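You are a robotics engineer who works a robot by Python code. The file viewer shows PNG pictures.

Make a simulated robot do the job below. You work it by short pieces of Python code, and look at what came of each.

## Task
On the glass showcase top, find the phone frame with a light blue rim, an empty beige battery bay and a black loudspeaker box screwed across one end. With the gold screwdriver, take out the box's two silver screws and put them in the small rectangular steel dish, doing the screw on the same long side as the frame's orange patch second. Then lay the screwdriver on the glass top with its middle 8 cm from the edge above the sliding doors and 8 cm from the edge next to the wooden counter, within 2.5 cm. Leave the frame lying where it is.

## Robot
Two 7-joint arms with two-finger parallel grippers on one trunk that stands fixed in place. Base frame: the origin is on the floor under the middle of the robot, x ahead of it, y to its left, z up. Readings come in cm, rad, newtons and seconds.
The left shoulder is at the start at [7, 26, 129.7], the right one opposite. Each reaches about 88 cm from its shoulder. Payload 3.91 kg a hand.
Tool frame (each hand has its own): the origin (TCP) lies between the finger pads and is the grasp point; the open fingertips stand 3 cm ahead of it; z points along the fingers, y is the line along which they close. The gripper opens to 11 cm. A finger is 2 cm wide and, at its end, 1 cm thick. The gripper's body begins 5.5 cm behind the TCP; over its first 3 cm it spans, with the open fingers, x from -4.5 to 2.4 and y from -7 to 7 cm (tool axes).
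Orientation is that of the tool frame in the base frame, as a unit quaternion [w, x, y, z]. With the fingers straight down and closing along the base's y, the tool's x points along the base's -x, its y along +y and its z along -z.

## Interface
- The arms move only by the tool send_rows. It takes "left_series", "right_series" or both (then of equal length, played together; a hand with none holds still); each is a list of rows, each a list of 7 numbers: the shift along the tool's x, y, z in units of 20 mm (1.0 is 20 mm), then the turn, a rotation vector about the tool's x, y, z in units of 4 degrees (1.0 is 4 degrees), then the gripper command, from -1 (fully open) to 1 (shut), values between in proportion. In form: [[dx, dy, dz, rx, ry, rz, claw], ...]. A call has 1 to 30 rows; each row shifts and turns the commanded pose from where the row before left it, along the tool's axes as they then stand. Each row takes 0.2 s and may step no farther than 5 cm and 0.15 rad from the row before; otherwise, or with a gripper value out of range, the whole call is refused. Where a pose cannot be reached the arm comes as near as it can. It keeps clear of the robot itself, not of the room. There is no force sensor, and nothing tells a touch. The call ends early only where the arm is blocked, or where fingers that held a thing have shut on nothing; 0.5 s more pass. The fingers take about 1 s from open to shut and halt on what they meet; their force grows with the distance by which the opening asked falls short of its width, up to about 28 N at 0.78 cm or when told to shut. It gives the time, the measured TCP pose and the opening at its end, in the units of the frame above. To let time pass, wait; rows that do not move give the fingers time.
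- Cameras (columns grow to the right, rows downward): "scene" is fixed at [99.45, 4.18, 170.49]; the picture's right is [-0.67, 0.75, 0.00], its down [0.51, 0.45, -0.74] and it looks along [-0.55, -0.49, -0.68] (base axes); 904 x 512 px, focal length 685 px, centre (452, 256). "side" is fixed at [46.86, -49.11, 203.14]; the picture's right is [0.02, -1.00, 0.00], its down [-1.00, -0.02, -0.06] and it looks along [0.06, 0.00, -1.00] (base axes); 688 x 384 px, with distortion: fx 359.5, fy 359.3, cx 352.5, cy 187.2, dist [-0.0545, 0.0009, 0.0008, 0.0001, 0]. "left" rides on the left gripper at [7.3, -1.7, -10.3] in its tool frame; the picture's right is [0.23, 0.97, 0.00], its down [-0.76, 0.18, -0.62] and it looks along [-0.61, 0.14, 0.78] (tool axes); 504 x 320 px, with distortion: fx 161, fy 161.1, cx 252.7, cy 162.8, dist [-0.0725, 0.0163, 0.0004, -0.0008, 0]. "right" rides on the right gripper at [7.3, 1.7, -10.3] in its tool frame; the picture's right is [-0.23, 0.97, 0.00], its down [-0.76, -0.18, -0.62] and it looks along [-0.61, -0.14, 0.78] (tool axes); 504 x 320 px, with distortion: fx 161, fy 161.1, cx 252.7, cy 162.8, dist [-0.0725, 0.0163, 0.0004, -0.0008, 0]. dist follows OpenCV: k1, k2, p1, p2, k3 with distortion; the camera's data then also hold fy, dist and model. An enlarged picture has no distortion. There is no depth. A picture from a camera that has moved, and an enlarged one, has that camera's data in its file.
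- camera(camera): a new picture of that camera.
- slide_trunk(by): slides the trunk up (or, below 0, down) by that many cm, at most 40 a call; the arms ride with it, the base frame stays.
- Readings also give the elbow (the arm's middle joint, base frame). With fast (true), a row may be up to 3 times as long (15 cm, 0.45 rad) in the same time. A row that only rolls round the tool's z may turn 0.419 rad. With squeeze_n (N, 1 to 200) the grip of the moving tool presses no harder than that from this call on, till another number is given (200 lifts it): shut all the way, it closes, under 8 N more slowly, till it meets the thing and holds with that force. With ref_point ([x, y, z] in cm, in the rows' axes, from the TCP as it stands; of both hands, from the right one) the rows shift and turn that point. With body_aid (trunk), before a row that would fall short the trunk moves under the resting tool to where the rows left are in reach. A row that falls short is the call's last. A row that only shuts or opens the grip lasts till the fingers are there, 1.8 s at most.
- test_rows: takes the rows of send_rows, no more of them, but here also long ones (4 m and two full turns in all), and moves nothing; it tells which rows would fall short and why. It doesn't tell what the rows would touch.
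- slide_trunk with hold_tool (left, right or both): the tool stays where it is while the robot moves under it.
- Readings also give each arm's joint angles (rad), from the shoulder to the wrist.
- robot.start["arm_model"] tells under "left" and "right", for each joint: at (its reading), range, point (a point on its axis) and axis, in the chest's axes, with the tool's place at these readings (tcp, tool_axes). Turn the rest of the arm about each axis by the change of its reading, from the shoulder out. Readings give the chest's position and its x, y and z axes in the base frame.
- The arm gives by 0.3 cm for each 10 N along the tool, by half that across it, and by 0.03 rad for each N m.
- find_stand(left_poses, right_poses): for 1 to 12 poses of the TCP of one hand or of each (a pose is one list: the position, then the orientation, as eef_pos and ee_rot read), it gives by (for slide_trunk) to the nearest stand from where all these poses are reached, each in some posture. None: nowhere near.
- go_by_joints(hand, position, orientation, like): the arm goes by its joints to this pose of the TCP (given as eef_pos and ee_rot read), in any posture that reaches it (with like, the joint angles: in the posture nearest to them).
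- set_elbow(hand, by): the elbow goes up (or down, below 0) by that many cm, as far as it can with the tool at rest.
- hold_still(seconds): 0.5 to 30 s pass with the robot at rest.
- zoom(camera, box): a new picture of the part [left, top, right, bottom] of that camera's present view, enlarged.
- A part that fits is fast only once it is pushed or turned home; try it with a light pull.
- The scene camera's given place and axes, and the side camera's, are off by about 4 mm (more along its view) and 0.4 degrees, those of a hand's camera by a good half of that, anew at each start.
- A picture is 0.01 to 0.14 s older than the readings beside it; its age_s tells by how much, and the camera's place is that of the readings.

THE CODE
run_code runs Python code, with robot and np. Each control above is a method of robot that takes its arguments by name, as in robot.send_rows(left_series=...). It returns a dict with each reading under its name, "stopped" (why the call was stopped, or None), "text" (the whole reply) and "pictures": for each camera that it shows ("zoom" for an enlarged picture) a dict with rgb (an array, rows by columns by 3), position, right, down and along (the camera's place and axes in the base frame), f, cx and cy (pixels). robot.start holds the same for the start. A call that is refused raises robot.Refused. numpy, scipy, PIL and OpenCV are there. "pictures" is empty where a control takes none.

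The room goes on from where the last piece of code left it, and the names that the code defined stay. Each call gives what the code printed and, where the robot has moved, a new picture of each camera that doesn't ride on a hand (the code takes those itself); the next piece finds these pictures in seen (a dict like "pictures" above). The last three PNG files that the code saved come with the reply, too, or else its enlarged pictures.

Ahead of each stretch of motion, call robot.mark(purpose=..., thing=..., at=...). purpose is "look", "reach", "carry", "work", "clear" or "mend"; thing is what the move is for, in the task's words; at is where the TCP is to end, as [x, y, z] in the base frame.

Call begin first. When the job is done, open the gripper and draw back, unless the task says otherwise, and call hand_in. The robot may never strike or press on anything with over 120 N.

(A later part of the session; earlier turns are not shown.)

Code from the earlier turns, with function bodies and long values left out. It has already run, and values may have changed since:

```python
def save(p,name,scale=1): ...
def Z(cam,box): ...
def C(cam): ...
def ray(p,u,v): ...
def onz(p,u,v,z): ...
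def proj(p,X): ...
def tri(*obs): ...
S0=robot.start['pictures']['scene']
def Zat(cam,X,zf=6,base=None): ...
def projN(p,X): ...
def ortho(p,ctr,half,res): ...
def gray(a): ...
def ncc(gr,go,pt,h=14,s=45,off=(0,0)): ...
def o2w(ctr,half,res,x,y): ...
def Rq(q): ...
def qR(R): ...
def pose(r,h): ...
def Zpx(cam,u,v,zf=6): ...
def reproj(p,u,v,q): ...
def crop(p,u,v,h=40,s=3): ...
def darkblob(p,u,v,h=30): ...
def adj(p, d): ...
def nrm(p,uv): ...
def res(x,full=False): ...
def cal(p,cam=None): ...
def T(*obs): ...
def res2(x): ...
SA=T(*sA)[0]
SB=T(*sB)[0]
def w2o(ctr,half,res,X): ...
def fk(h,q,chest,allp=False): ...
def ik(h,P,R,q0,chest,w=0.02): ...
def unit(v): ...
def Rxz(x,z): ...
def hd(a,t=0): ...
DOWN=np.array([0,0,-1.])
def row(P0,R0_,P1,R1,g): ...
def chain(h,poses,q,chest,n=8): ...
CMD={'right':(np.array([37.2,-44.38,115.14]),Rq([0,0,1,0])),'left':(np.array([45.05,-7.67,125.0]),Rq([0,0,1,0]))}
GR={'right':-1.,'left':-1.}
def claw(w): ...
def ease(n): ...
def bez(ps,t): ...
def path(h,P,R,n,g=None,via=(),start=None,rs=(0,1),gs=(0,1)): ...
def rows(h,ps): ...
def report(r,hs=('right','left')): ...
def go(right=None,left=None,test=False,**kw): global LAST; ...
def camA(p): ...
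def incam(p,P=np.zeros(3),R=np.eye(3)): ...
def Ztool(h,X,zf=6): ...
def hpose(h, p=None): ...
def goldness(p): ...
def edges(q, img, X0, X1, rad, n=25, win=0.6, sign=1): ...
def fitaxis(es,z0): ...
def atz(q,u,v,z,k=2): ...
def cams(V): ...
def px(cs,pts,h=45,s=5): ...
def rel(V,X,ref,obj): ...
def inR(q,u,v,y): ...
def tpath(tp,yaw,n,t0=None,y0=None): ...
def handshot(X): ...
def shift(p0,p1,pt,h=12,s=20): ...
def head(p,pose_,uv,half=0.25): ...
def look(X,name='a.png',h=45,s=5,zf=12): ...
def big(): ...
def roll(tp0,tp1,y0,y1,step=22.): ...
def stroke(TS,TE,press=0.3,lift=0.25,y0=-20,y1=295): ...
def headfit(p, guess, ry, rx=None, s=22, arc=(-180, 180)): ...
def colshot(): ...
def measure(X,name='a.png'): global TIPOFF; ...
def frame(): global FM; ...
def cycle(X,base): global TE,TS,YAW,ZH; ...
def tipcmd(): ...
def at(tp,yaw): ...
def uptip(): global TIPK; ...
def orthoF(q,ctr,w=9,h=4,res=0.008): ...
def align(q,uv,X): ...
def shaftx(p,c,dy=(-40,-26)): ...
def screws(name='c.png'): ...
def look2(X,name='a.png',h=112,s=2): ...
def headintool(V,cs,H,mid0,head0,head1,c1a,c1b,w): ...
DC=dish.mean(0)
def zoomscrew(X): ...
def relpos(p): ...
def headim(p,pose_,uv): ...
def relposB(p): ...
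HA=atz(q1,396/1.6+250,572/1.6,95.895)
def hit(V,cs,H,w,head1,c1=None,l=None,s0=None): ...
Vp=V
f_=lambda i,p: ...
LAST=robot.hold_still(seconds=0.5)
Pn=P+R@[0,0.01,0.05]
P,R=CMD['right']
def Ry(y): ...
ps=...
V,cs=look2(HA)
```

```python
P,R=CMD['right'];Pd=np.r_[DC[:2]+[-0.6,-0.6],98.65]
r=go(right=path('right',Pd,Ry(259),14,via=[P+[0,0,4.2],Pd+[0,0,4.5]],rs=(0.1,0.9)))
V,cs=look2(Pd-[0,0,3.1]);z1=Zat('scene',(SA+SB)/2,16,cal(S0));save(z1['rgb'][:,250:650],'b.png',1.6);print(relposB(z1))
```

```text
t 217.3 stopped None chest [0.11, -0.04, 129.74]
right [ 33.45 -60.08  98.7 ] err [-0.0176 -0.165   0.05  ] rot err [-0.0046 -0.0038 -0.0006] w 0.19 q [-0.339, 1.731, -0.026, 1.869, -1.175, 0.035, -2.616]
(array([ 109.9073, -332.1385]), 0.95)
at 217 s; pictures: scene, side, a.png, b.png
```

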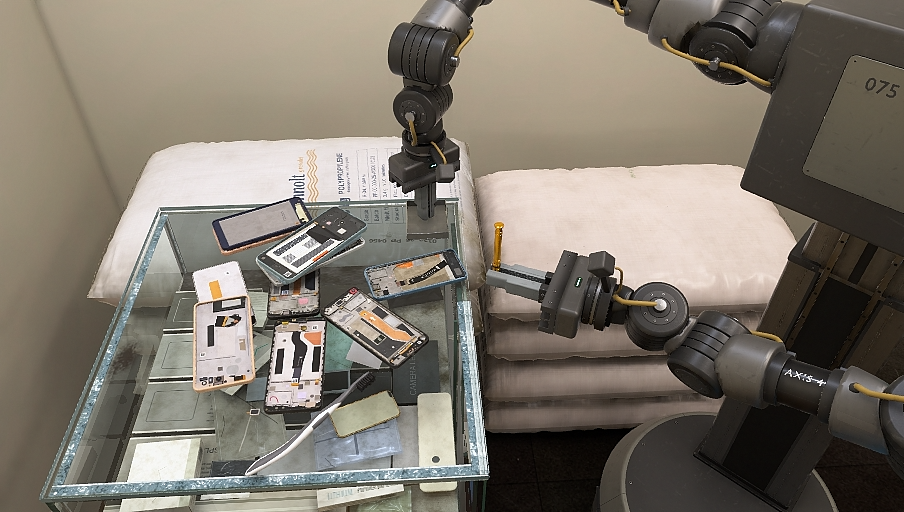

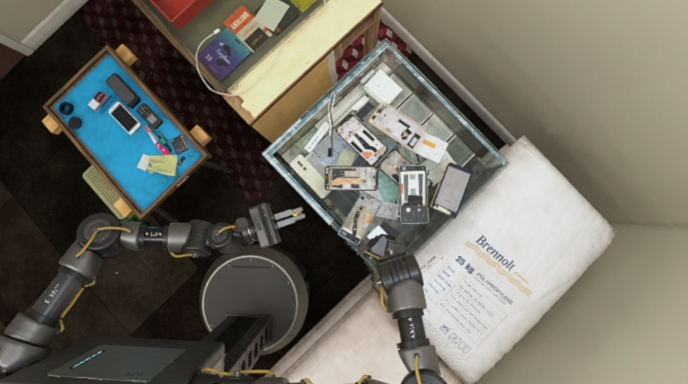

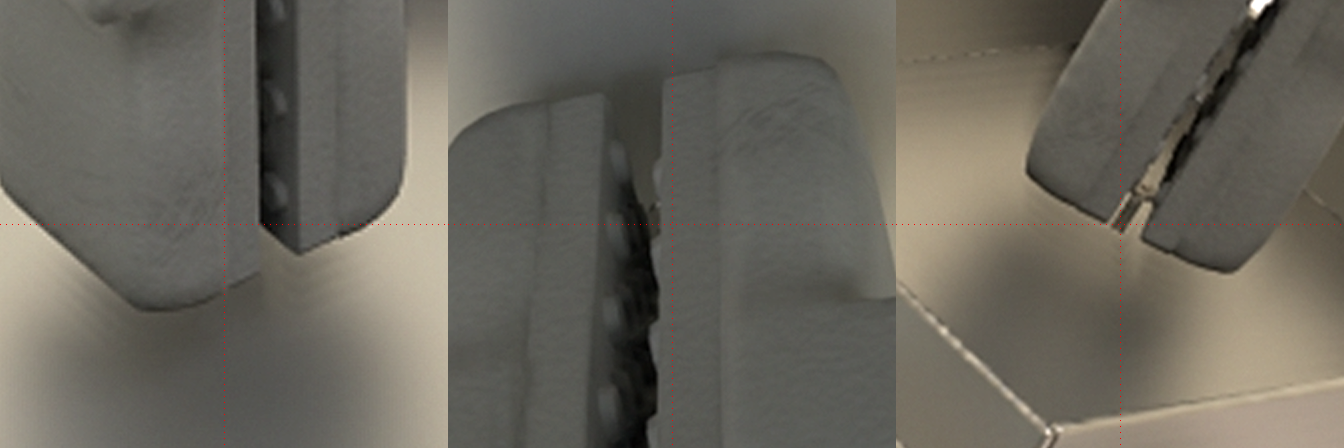

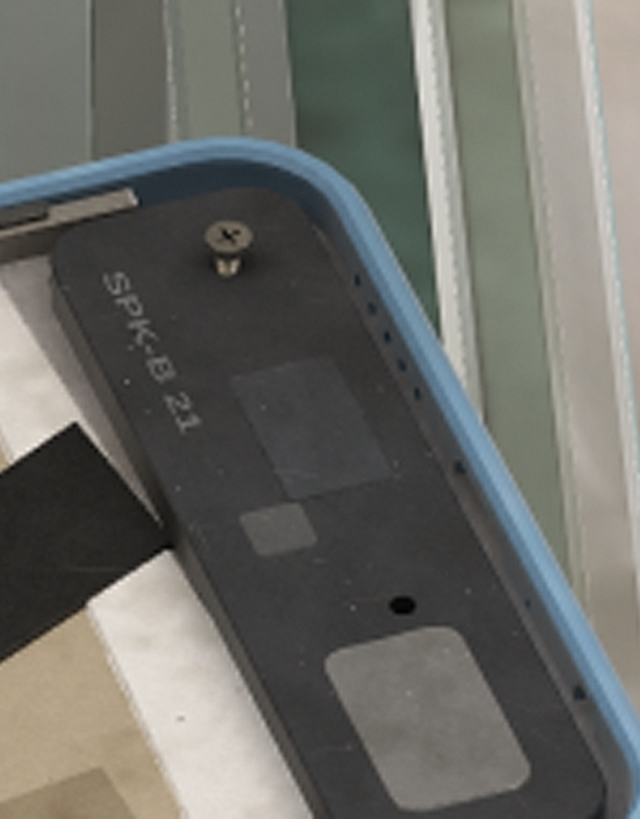

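```python
P,R=CMD['right'];g=claw(1.0)
robot.mark(purpose='clear',thing='first silver screw',at=list(map(float,P)))
r=go(right=[(P,R,claw(0.55)),(P,R,g),(P,R,g)])
V,cs=look2(Pd-[0,0,3.3],'c.png')
HB=atz(cal(z1),228.5/1.6+250,237/1.6,95.895);print(HB)
Ph=np.r_[HB[:2]+[-0.04,0.15],99.1]
robot.mark(purpose='reach',thing='second silver screw, by the orange patch',at=[float(Ph[0]),float(Ph[1]),98.7])
r=go(right=path('right',Ph,Ry(285),12,via=[P+[0,0,4.2],Ph+[0,0,3]],rs=(0.1,0.9)))
V,cs=look2(HB);save(Zat('scene',DC-[0,0,1],10,cal(S0)),'b.png')
```

```text
t 218.2 stopped None chest [0.09, -0.04, 129.74]
right [ 33.48 -60.1   98.79] err [ 0.0124 -0.185   0.14  ] rot err [-0.0031 -0.0025 -0.0006] w 0.98 q [-0.347, 1.733, -0.021, 1.864, -1.171, 0.037, -2.62]
[ 37.8847 -50.5861  95.895 ]
t 220.9 stopped None chest [-0.02, 0.03, 129.59]
right [ 37.89 -50.6   99.2 ] err [ 0.0453 -0.1639  0.1   ] rot err [ 0.002  -0.004  -0.0024] w 0.98 q [-0.764, 2.033, 0.223, 2.044, -0.897, 0.044, -2.683]
at 221 s; pictures: scene, side, c.png, a.png, b.png
```

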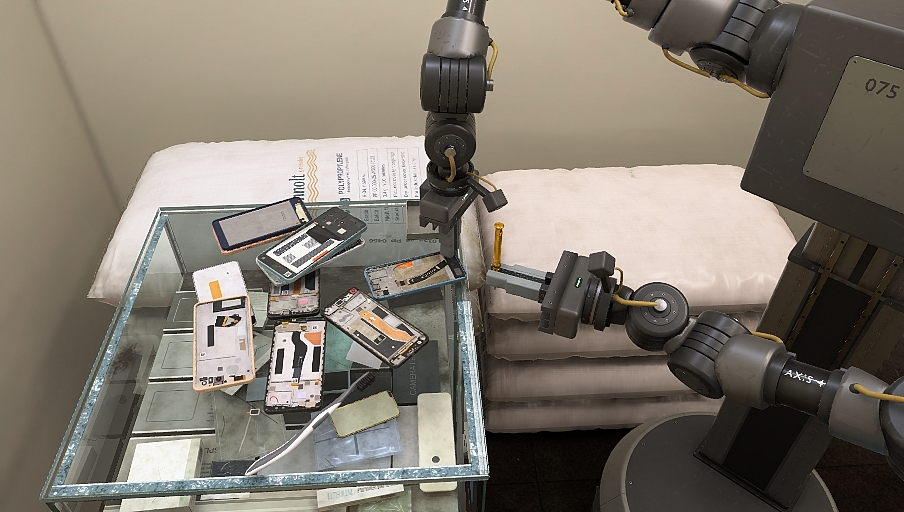

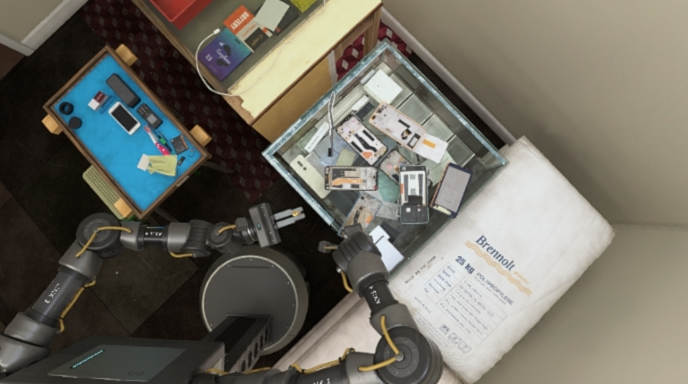

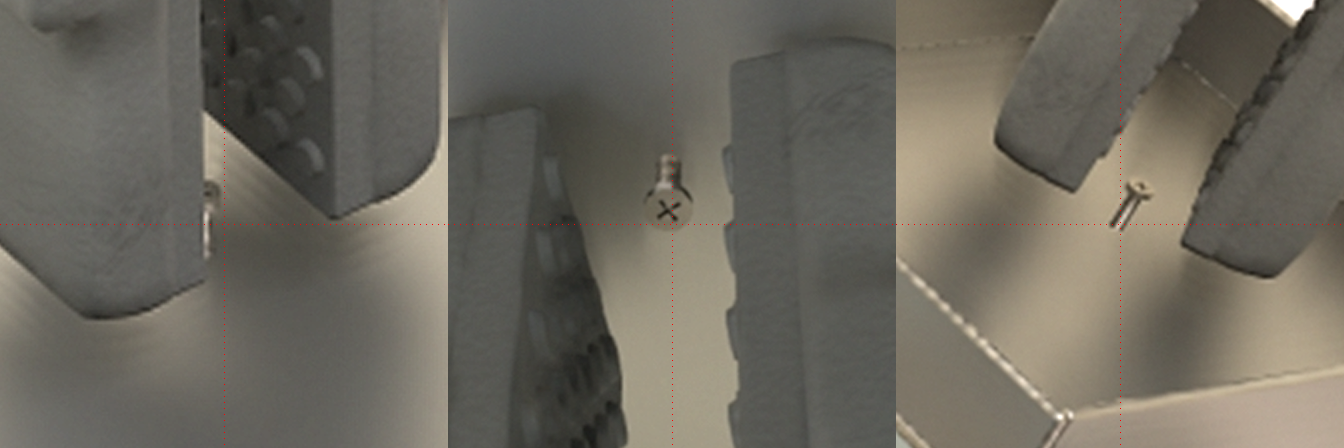

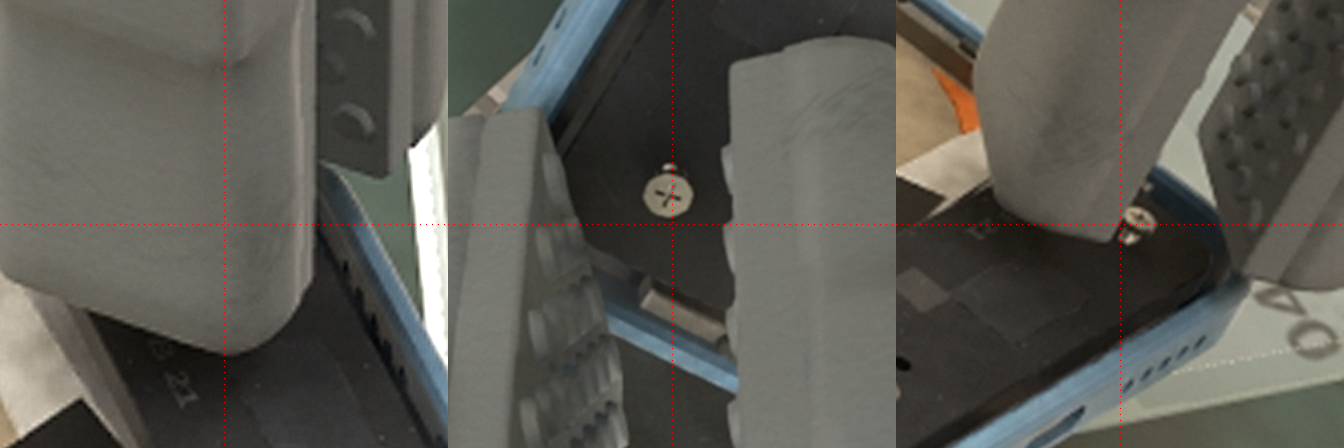

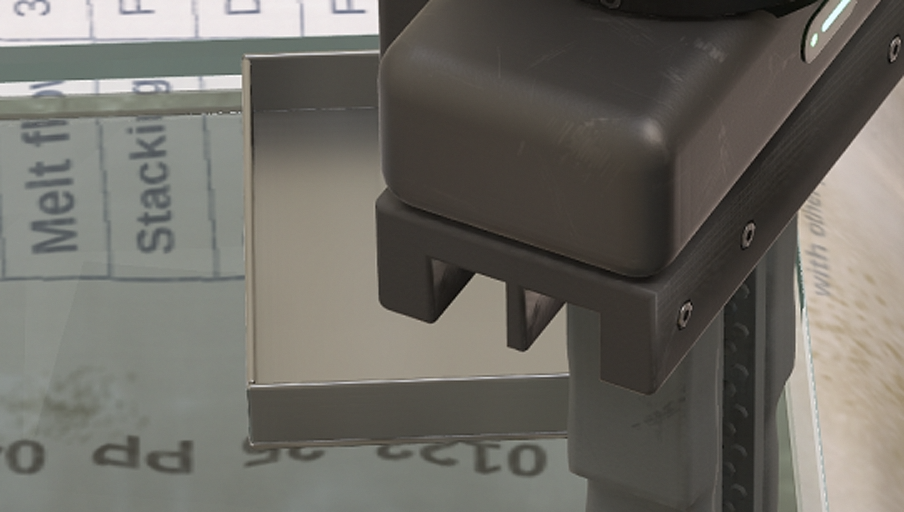

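```python
X=hit(V,cs,HB,0.98,(668,195),l=[(1138,219),(1110,242),(1233,275)],s0=(388,178))
assert abs(X[1])<0.15 and 3.05<X[2]<3.5
P,R=CMD['right'];Pn=P+R@[X[0],X[1],X[2]-2.92];print(Pn)
r=go(right=path('right',Pn,R,4,claw(0.55),gs=(0,0.5)))
V,cs=look2(HB);frame()
```

```text
head in tool [-0.0063 -0.0353  3.3632] [-0.0019  0.2669 -0.5742 -0.8363 -2.6035  0.5128  2.3441 -0.0449]
[ 37.8122 -50.4513  98.6568]
t 222.2 stopped None chest [-0.03, 0.02, 129.59]
right [ 37.82 -50.76  98.66] err [ 0.0078 -0.3087  0.0032] rot err [ 0.0048 -0.0037 -0.0024] w 0.49 q [-0.78, 2.033, 0.225, 2.037, -0.888, 0.038, -2.686]
frame moved [array([0.1819, 0.0689, 0.    ]), array([0.2601, 0.2439, 0.    ])]
at 222 s; pictures: scene, side, a.png
```

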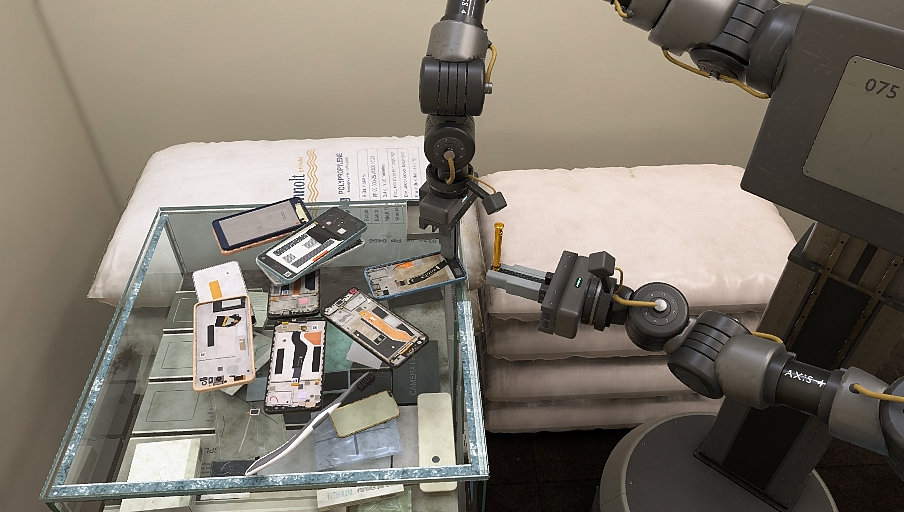

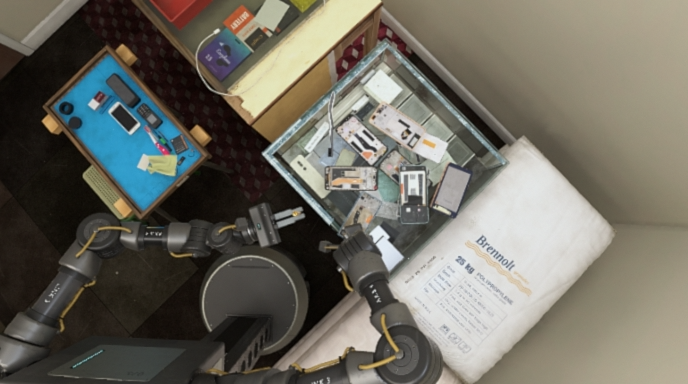

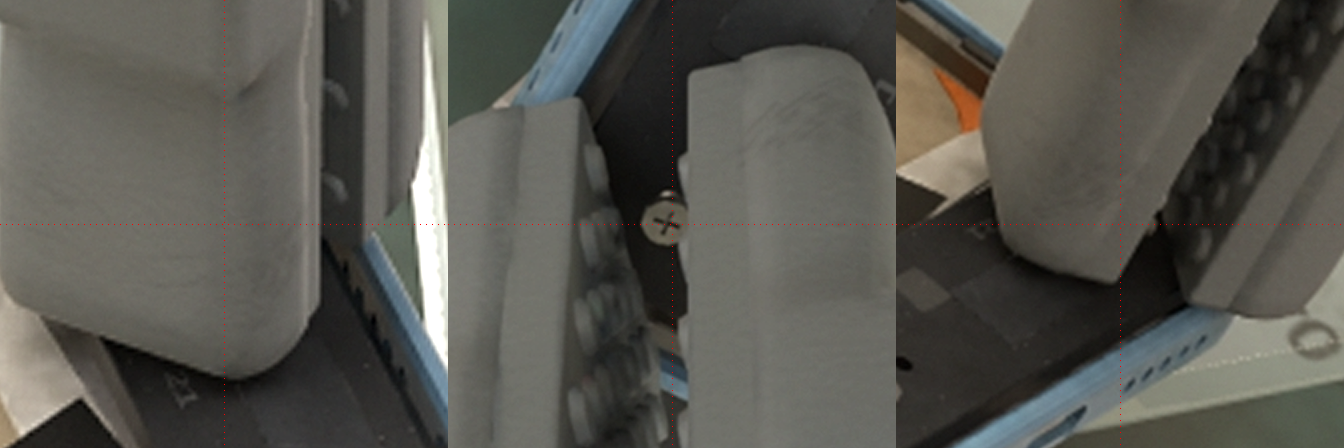

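```python
X=hit(V,cs,HB,0.49,(666,223),l=[(1138,219),(1116,284),(1187,303)],s0=(364,239))
```

```text
head in tool [ 0.0368 -0.0301  2.9514] [ 0.8099  0.0961  0.3886  1.0271 -1.8465 -0.8408  0.6833 -1.2921]
at 222 s; pictures: none, as the robot has not moved
```

```python
P,R=CMD['right'];P=P+R@[0,-0.025,0.04]
robot.mark(purpose='carry',thing='second silver screw, by the orange patch',at=[float(DC[0]+1),float(DC[1]+1.2),98.65])
ps=[(P,R,GR['right'])]*3+[(P+[0,0,z],Ry(285+y),1.) for z,y in ((0.005,.5),(0.01,1),(0.02,1.5),(0.04,2),(0.08,2.5),(0.16,3),(0.28,3),(0.4,3),(0.45,3))]
r=go(right=ps,squeeze_n=10);PB=P.copy()
V,cs=look2(HB);save(frame(),'b.png')
```

```text
t 224.7 stopped None chest [-0.03, 0.01, 129.59]
right [ 37.78 -50.81  99.04] err [-0.0081 -0.3522 -0.0268] rot err [ 0.0021 -0.004   0.004 ] w 0.2 q [-0.763, 2.035, 0.216, 2.042, -0.892, 0.045, -2.744]
frame moved [array([ 0.1403, -0.0508,  0.    ]), array([0.2865, 0.2815, 0.    ])]
at 225 s; pictures: scene, side, a.png, b.png
```

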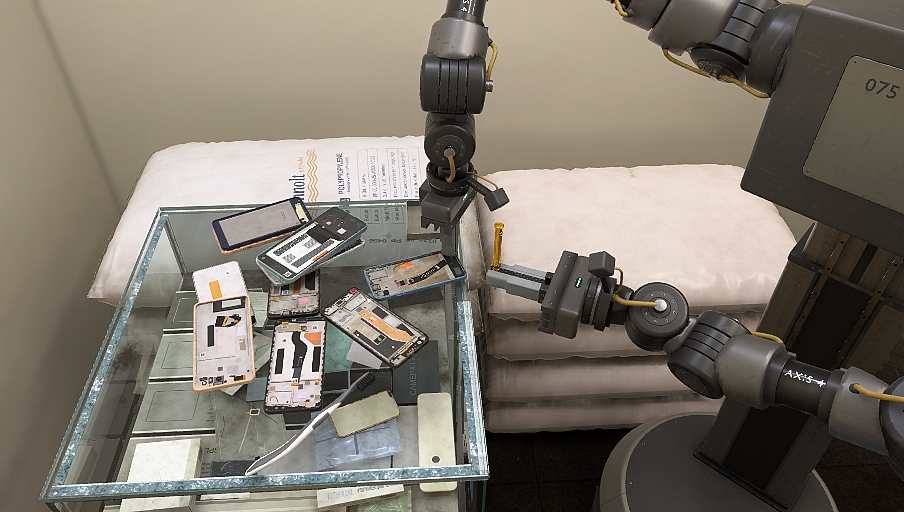

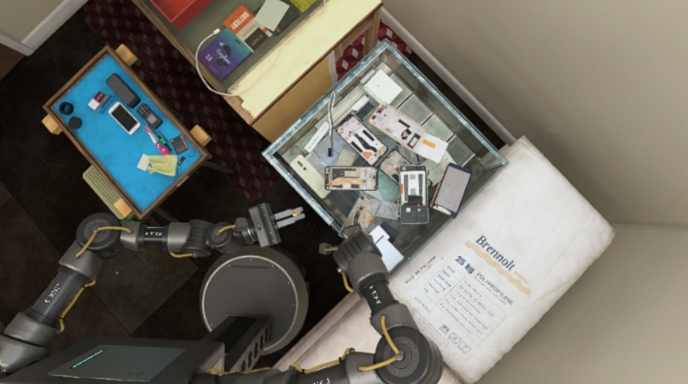

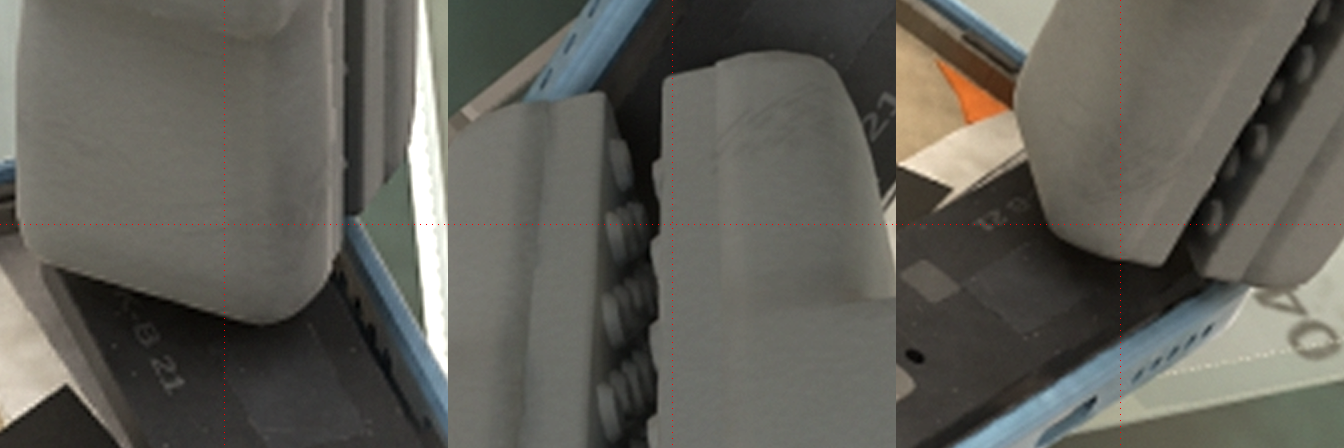

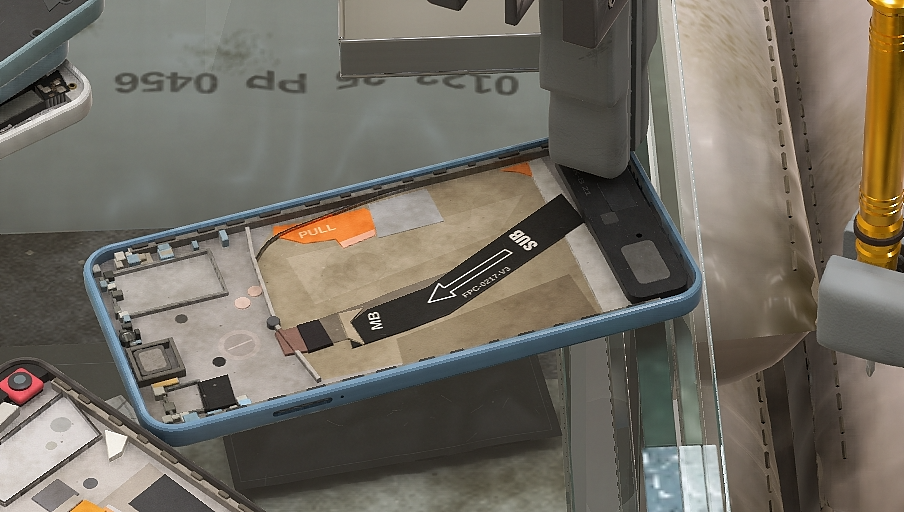

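```python
import inspect
Fk=frame()
save(Fk,'b.png',1)
X=np.r_[PB[:2],95.9]
_=look2(X)
a=Zat('scene',DC,10,cal(S0));save(a,'c.png',1)
print(LAST['right_grip_width'])
```

```text
frame moved [array([ 0.1403, -0.0508,  0.    ]), array([0.2866, 0.282 , 0.    ])]
0.2
at 225 s; pictures: b.png, a.png, c.png
```

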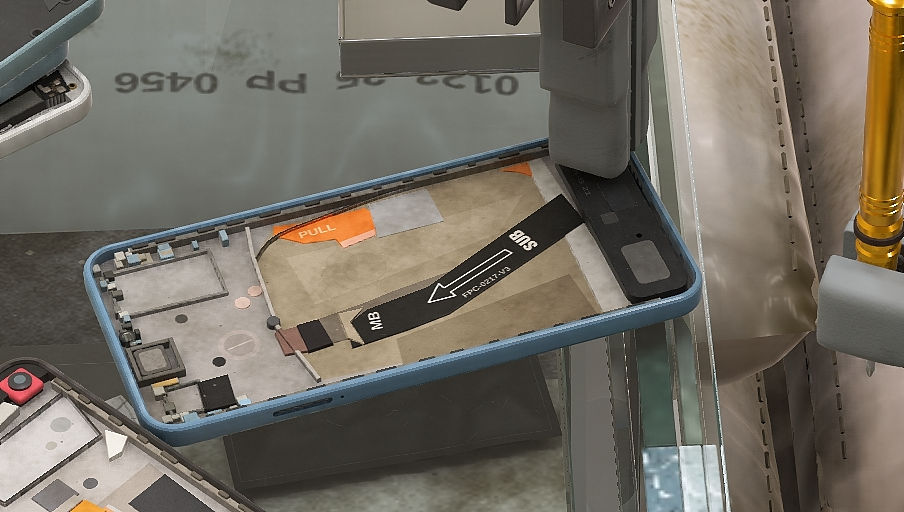

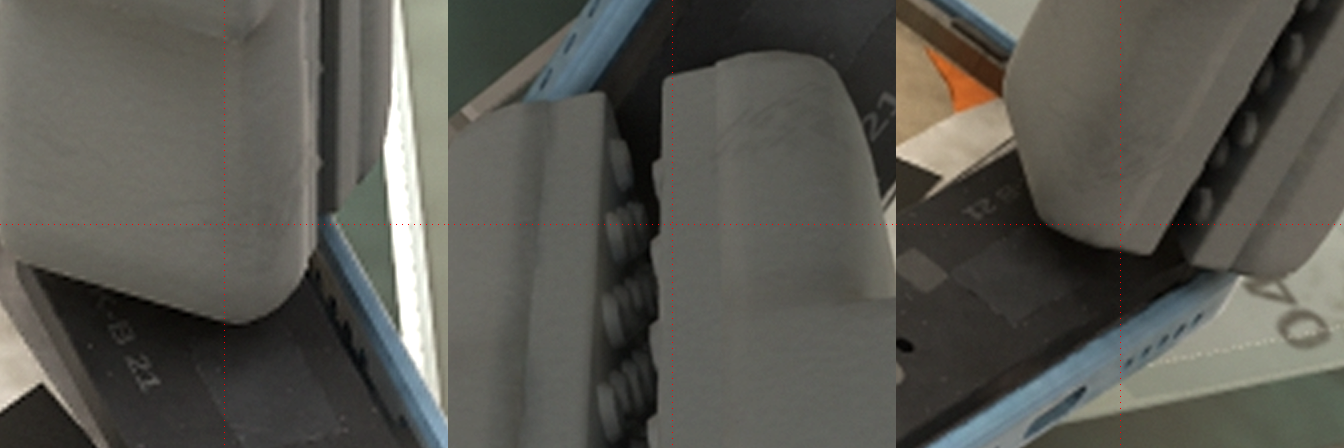

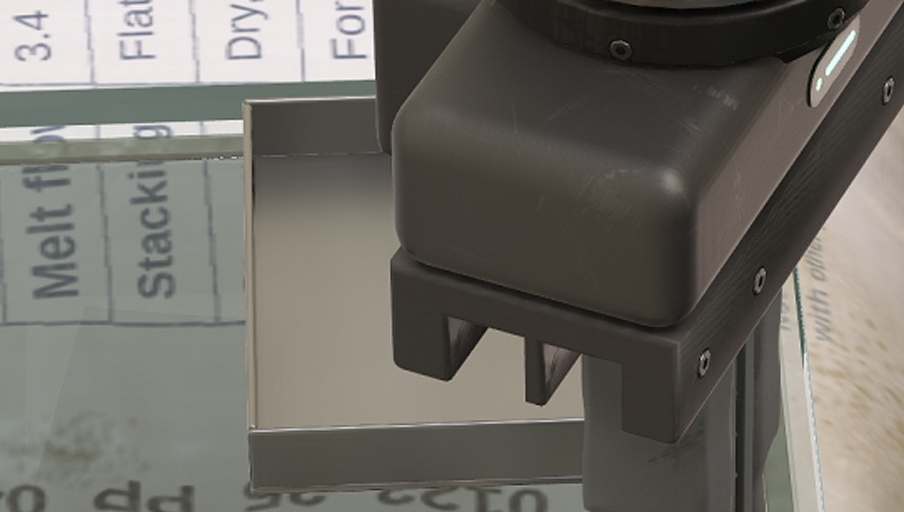

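```python
P,R=CMD['right']
r=go(right=path('right',P+[0,0,0.8],R,4))
Fk=frame();save(Fk,'b.png',1)
_=look2(np.r_[PB[:2],96.6])
```

```text
t 226.2 stopped None chest [-0.02, 0.01, 129.59]
right [ 37.75 -50.77  99.92] err [-0.0381 -0.3122  0.0532] rot err [ 0.0021 -0.004   0.004 ] w 0.2 q [-0.731, 2.037, 0.211, 2.051, -0.909, 0.059, -2.737]
frame moved [array([ 0.1397, -0.051 ,  0.    ]), array([0.2864, 0.2816, 0.    ])]
at 226 s; pictures: scene, side, b.png, a.png
```

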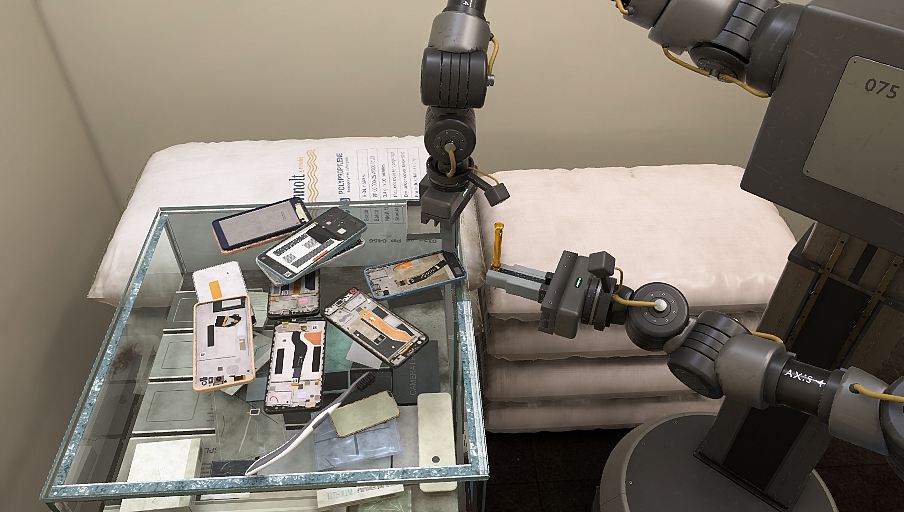

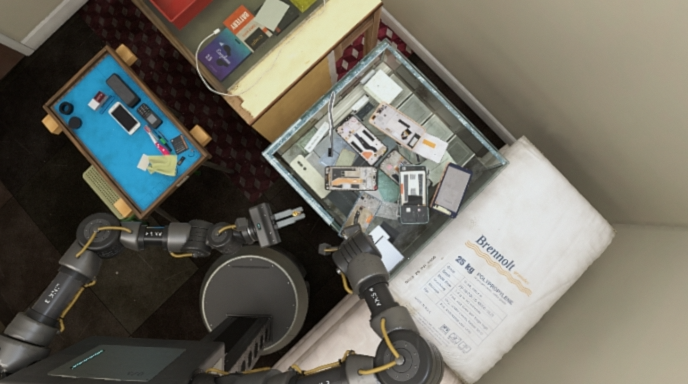

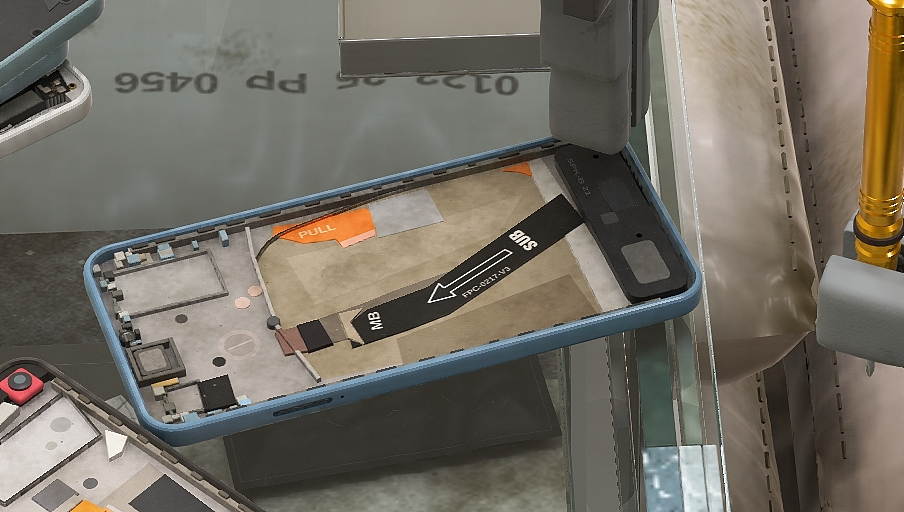

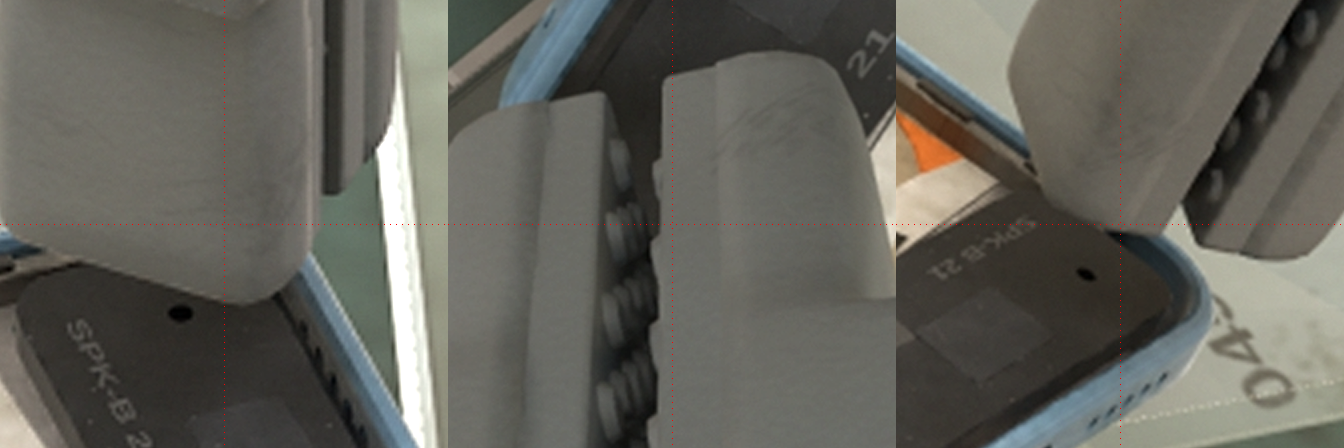

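```python
XA=np.array([33.45,-60.05,95.3])
Rb=dict(C('right'),cam='right');save(Rb,'a.png',2)
b=Zat('right',XA,6,cal(Rb));save(b,'b.png',2);print(proj(cal(b),XA))
Lb=dict(C('left'),cam='left');c=Zat('left',XA,8,cal(Lb));save(c,'c.png',2);print(proj(cal(c),XA))
print(Pd)
```

```text
[256.198  156.3996]
[247.0728 159.9722]
[ 33.4676 -59.915   98.65  ]
at 226 s; pictures: a.png, b.png, c.png
```

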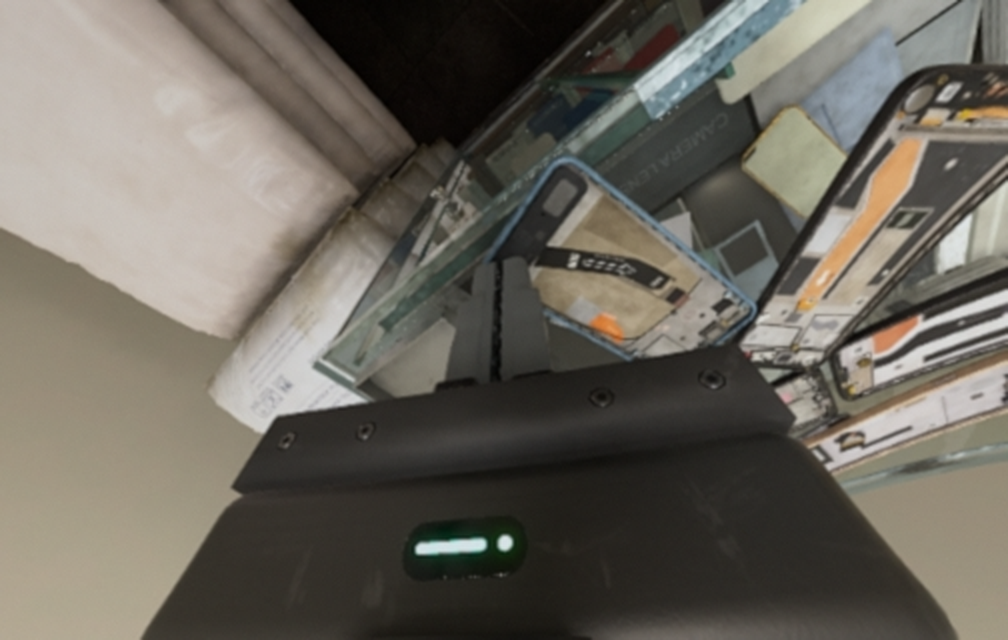

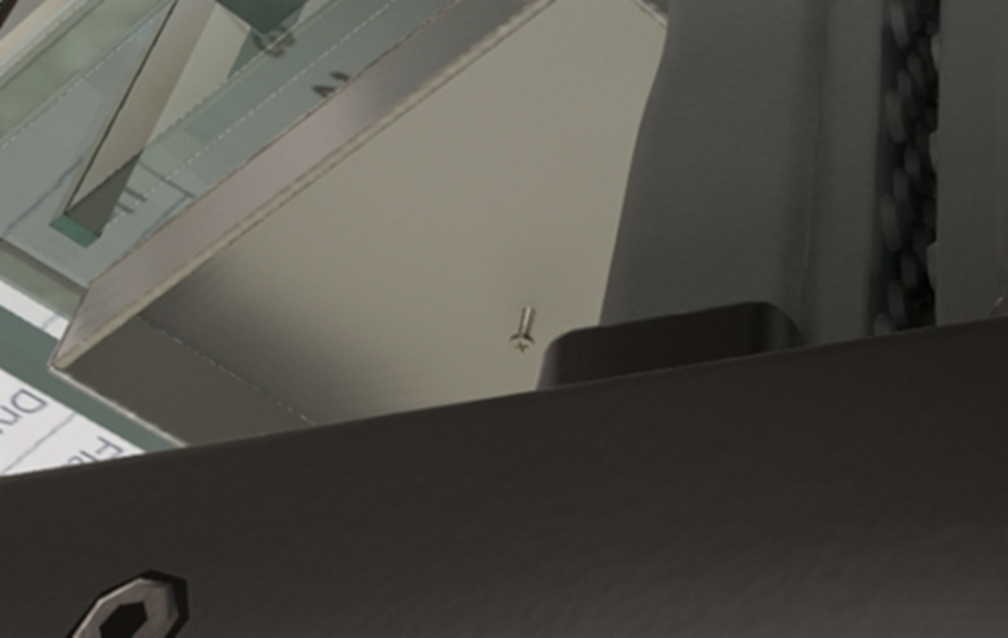

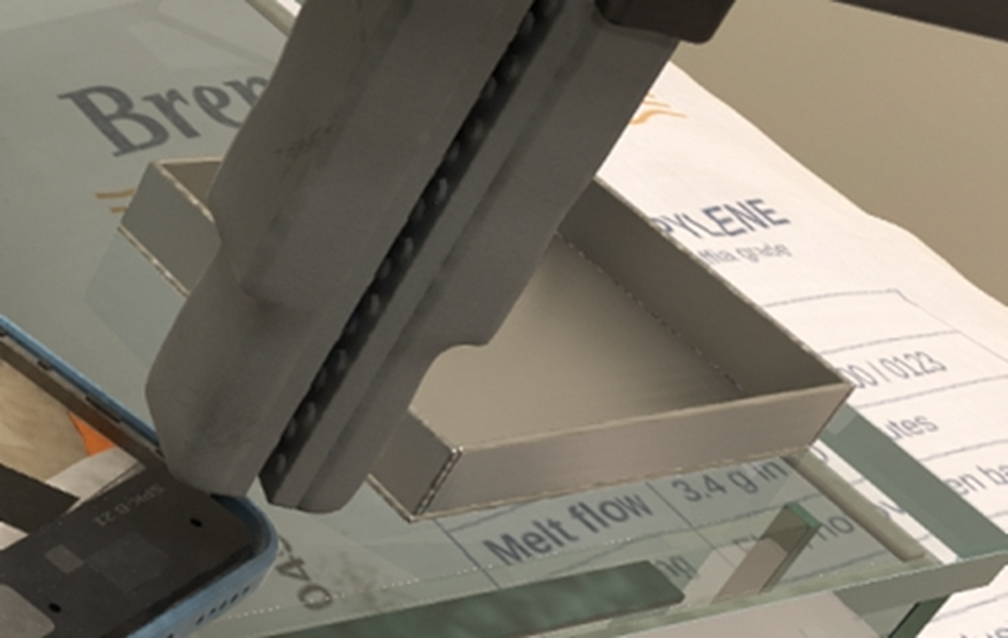

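```python
Pd=np.r_[DC[:2]+[0.95,1.1],98.65]
robot.mark(purpose='carry',thing='second silver screw to the steel dish',at=[float(x) for x in Pd])
P,R=CMD['right']
r=go(right=path('right',Pd,Ry(250),14,via=[P+[0,0,2.8],Pd+[0,0,4.5]],rs=(0.1,0.9)))
_=look2(np.r_[Pd[:2],95.5])
Lb=dict(C('left'),cam='left');c=Zat('left',DC,8,cal(Lb));save(c,'c.png',2)
a=Zat('scene',DC,10,cal(S0));save(a,'b.png',1)
```

```text
t 229.2 stopped None chest [0.11, -0.1, 129.78]
right [ 35.06 -58.34  98.65] err [ 0.0424 -0.125   0.    ] rot err [0.     0.     0.0081] w 0.2 q [-0.541, 1.836, 0.075, 1.887, -1.047, 0.075, -2.379]
at 229 s; pictures: scene, side, a.png, c.png, b.png
```

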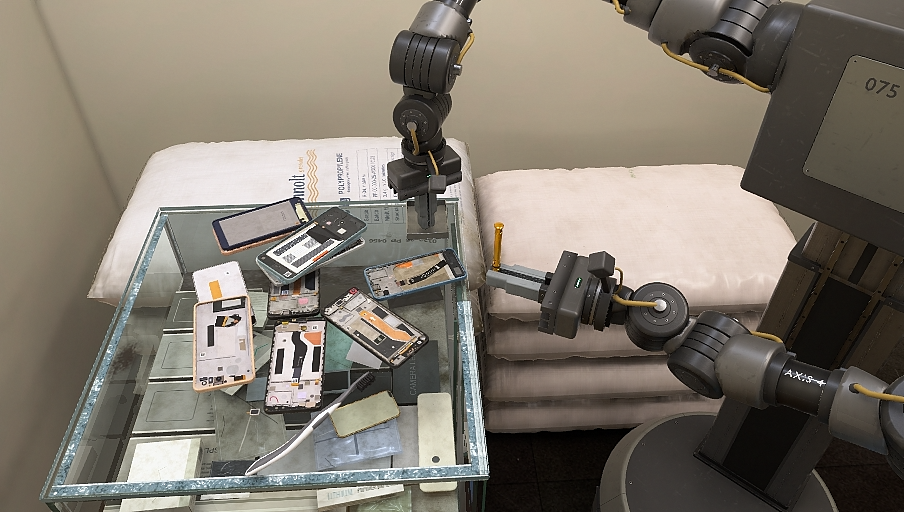

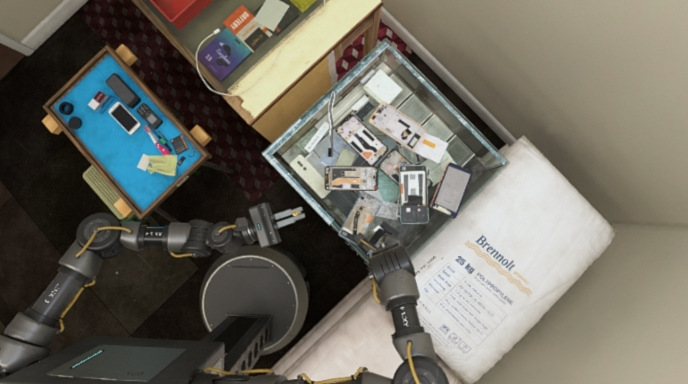

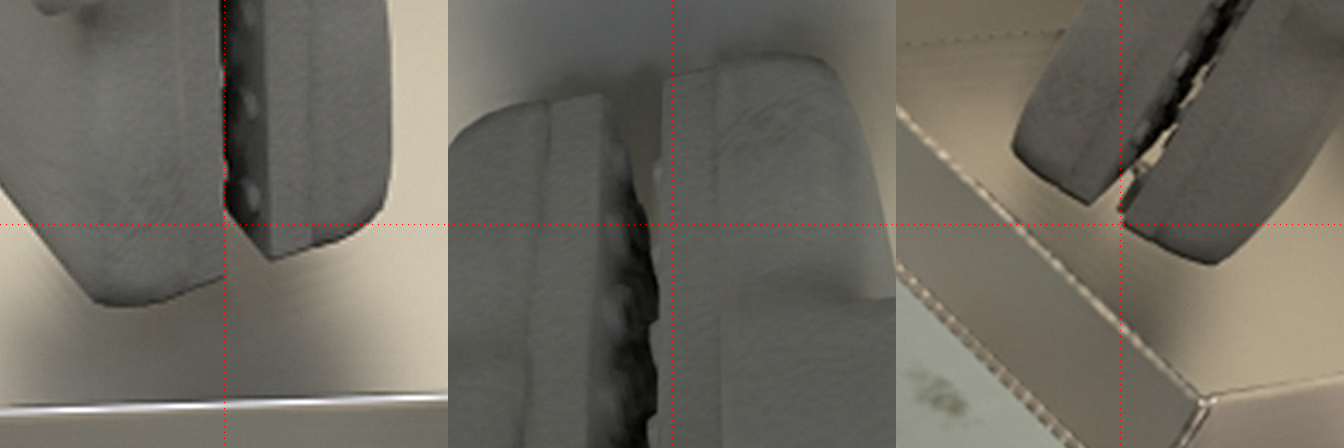

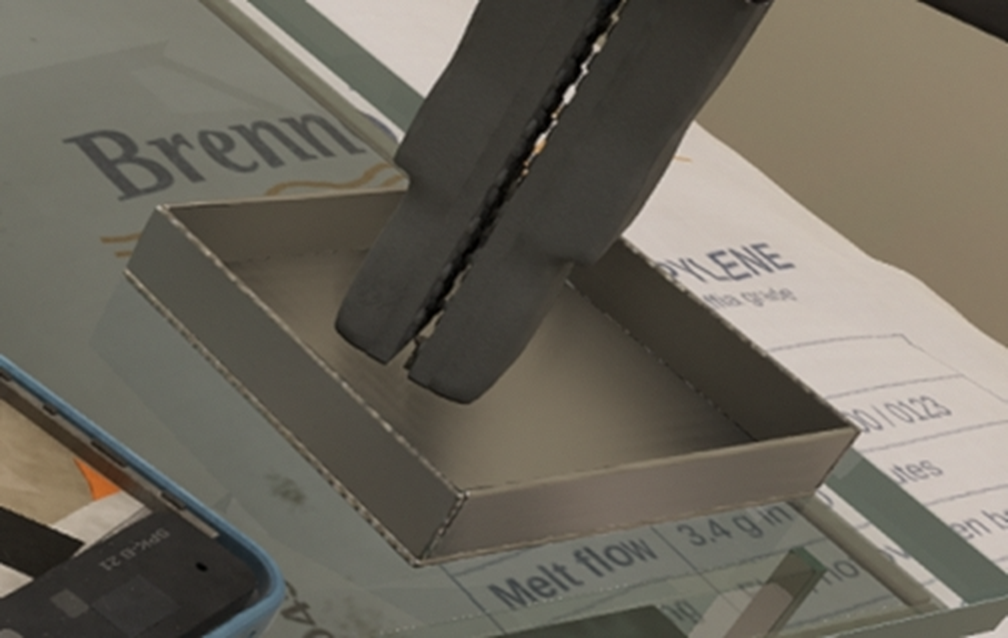

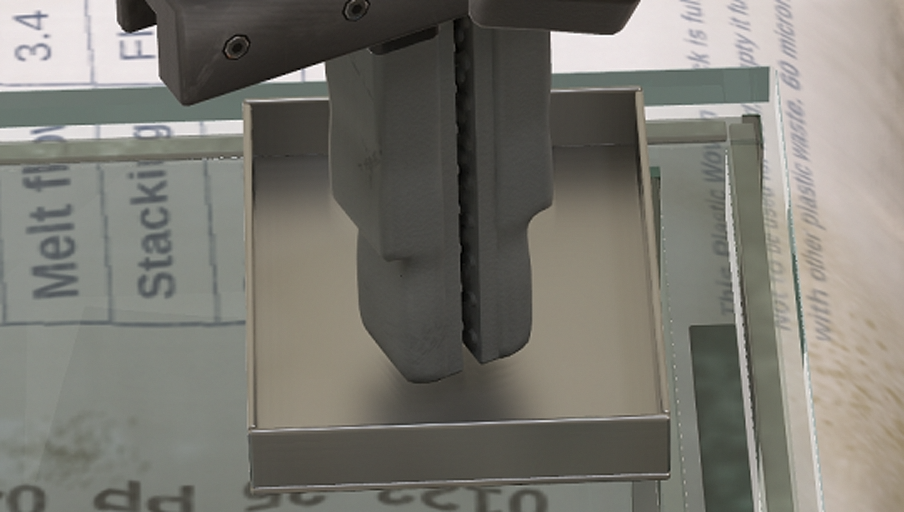

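```python
P,R=CMD['right']
robot.mark(purpose='clear',thing='second silver screw in the steel dish',at=[float(x) for x in P+[0,0,3]])
ps=[(P,R,claw(0.55)),(P,R,claw(1.0)),(P,R,claw(1.0))]
ps+=path('right',P+[0,0,3],R,4,start=ps[-1])
r=go(right=ps)
Lb=dict(C('left'),cam='left');c=Zat('left',DC,8,cal(Lb));save(c,'c.png',2)
a=Zat('scene',DC,10,cal(S0));save(a,'b.png',1)
```

```text
t 231.2 stopped None chest [0.08, -0.11, 129.78]
right [ 35.05 -58.4  101.86] err [ 0.0324 -0.185   0.21  ] rot err [0.     0.     0.0081] w 0.95 q [-0.394, 1.843, 0.026, 1.913, -1.131, 0.113, -2.372]
at 231 s; pictures: scene, side, c.png, b.png
```

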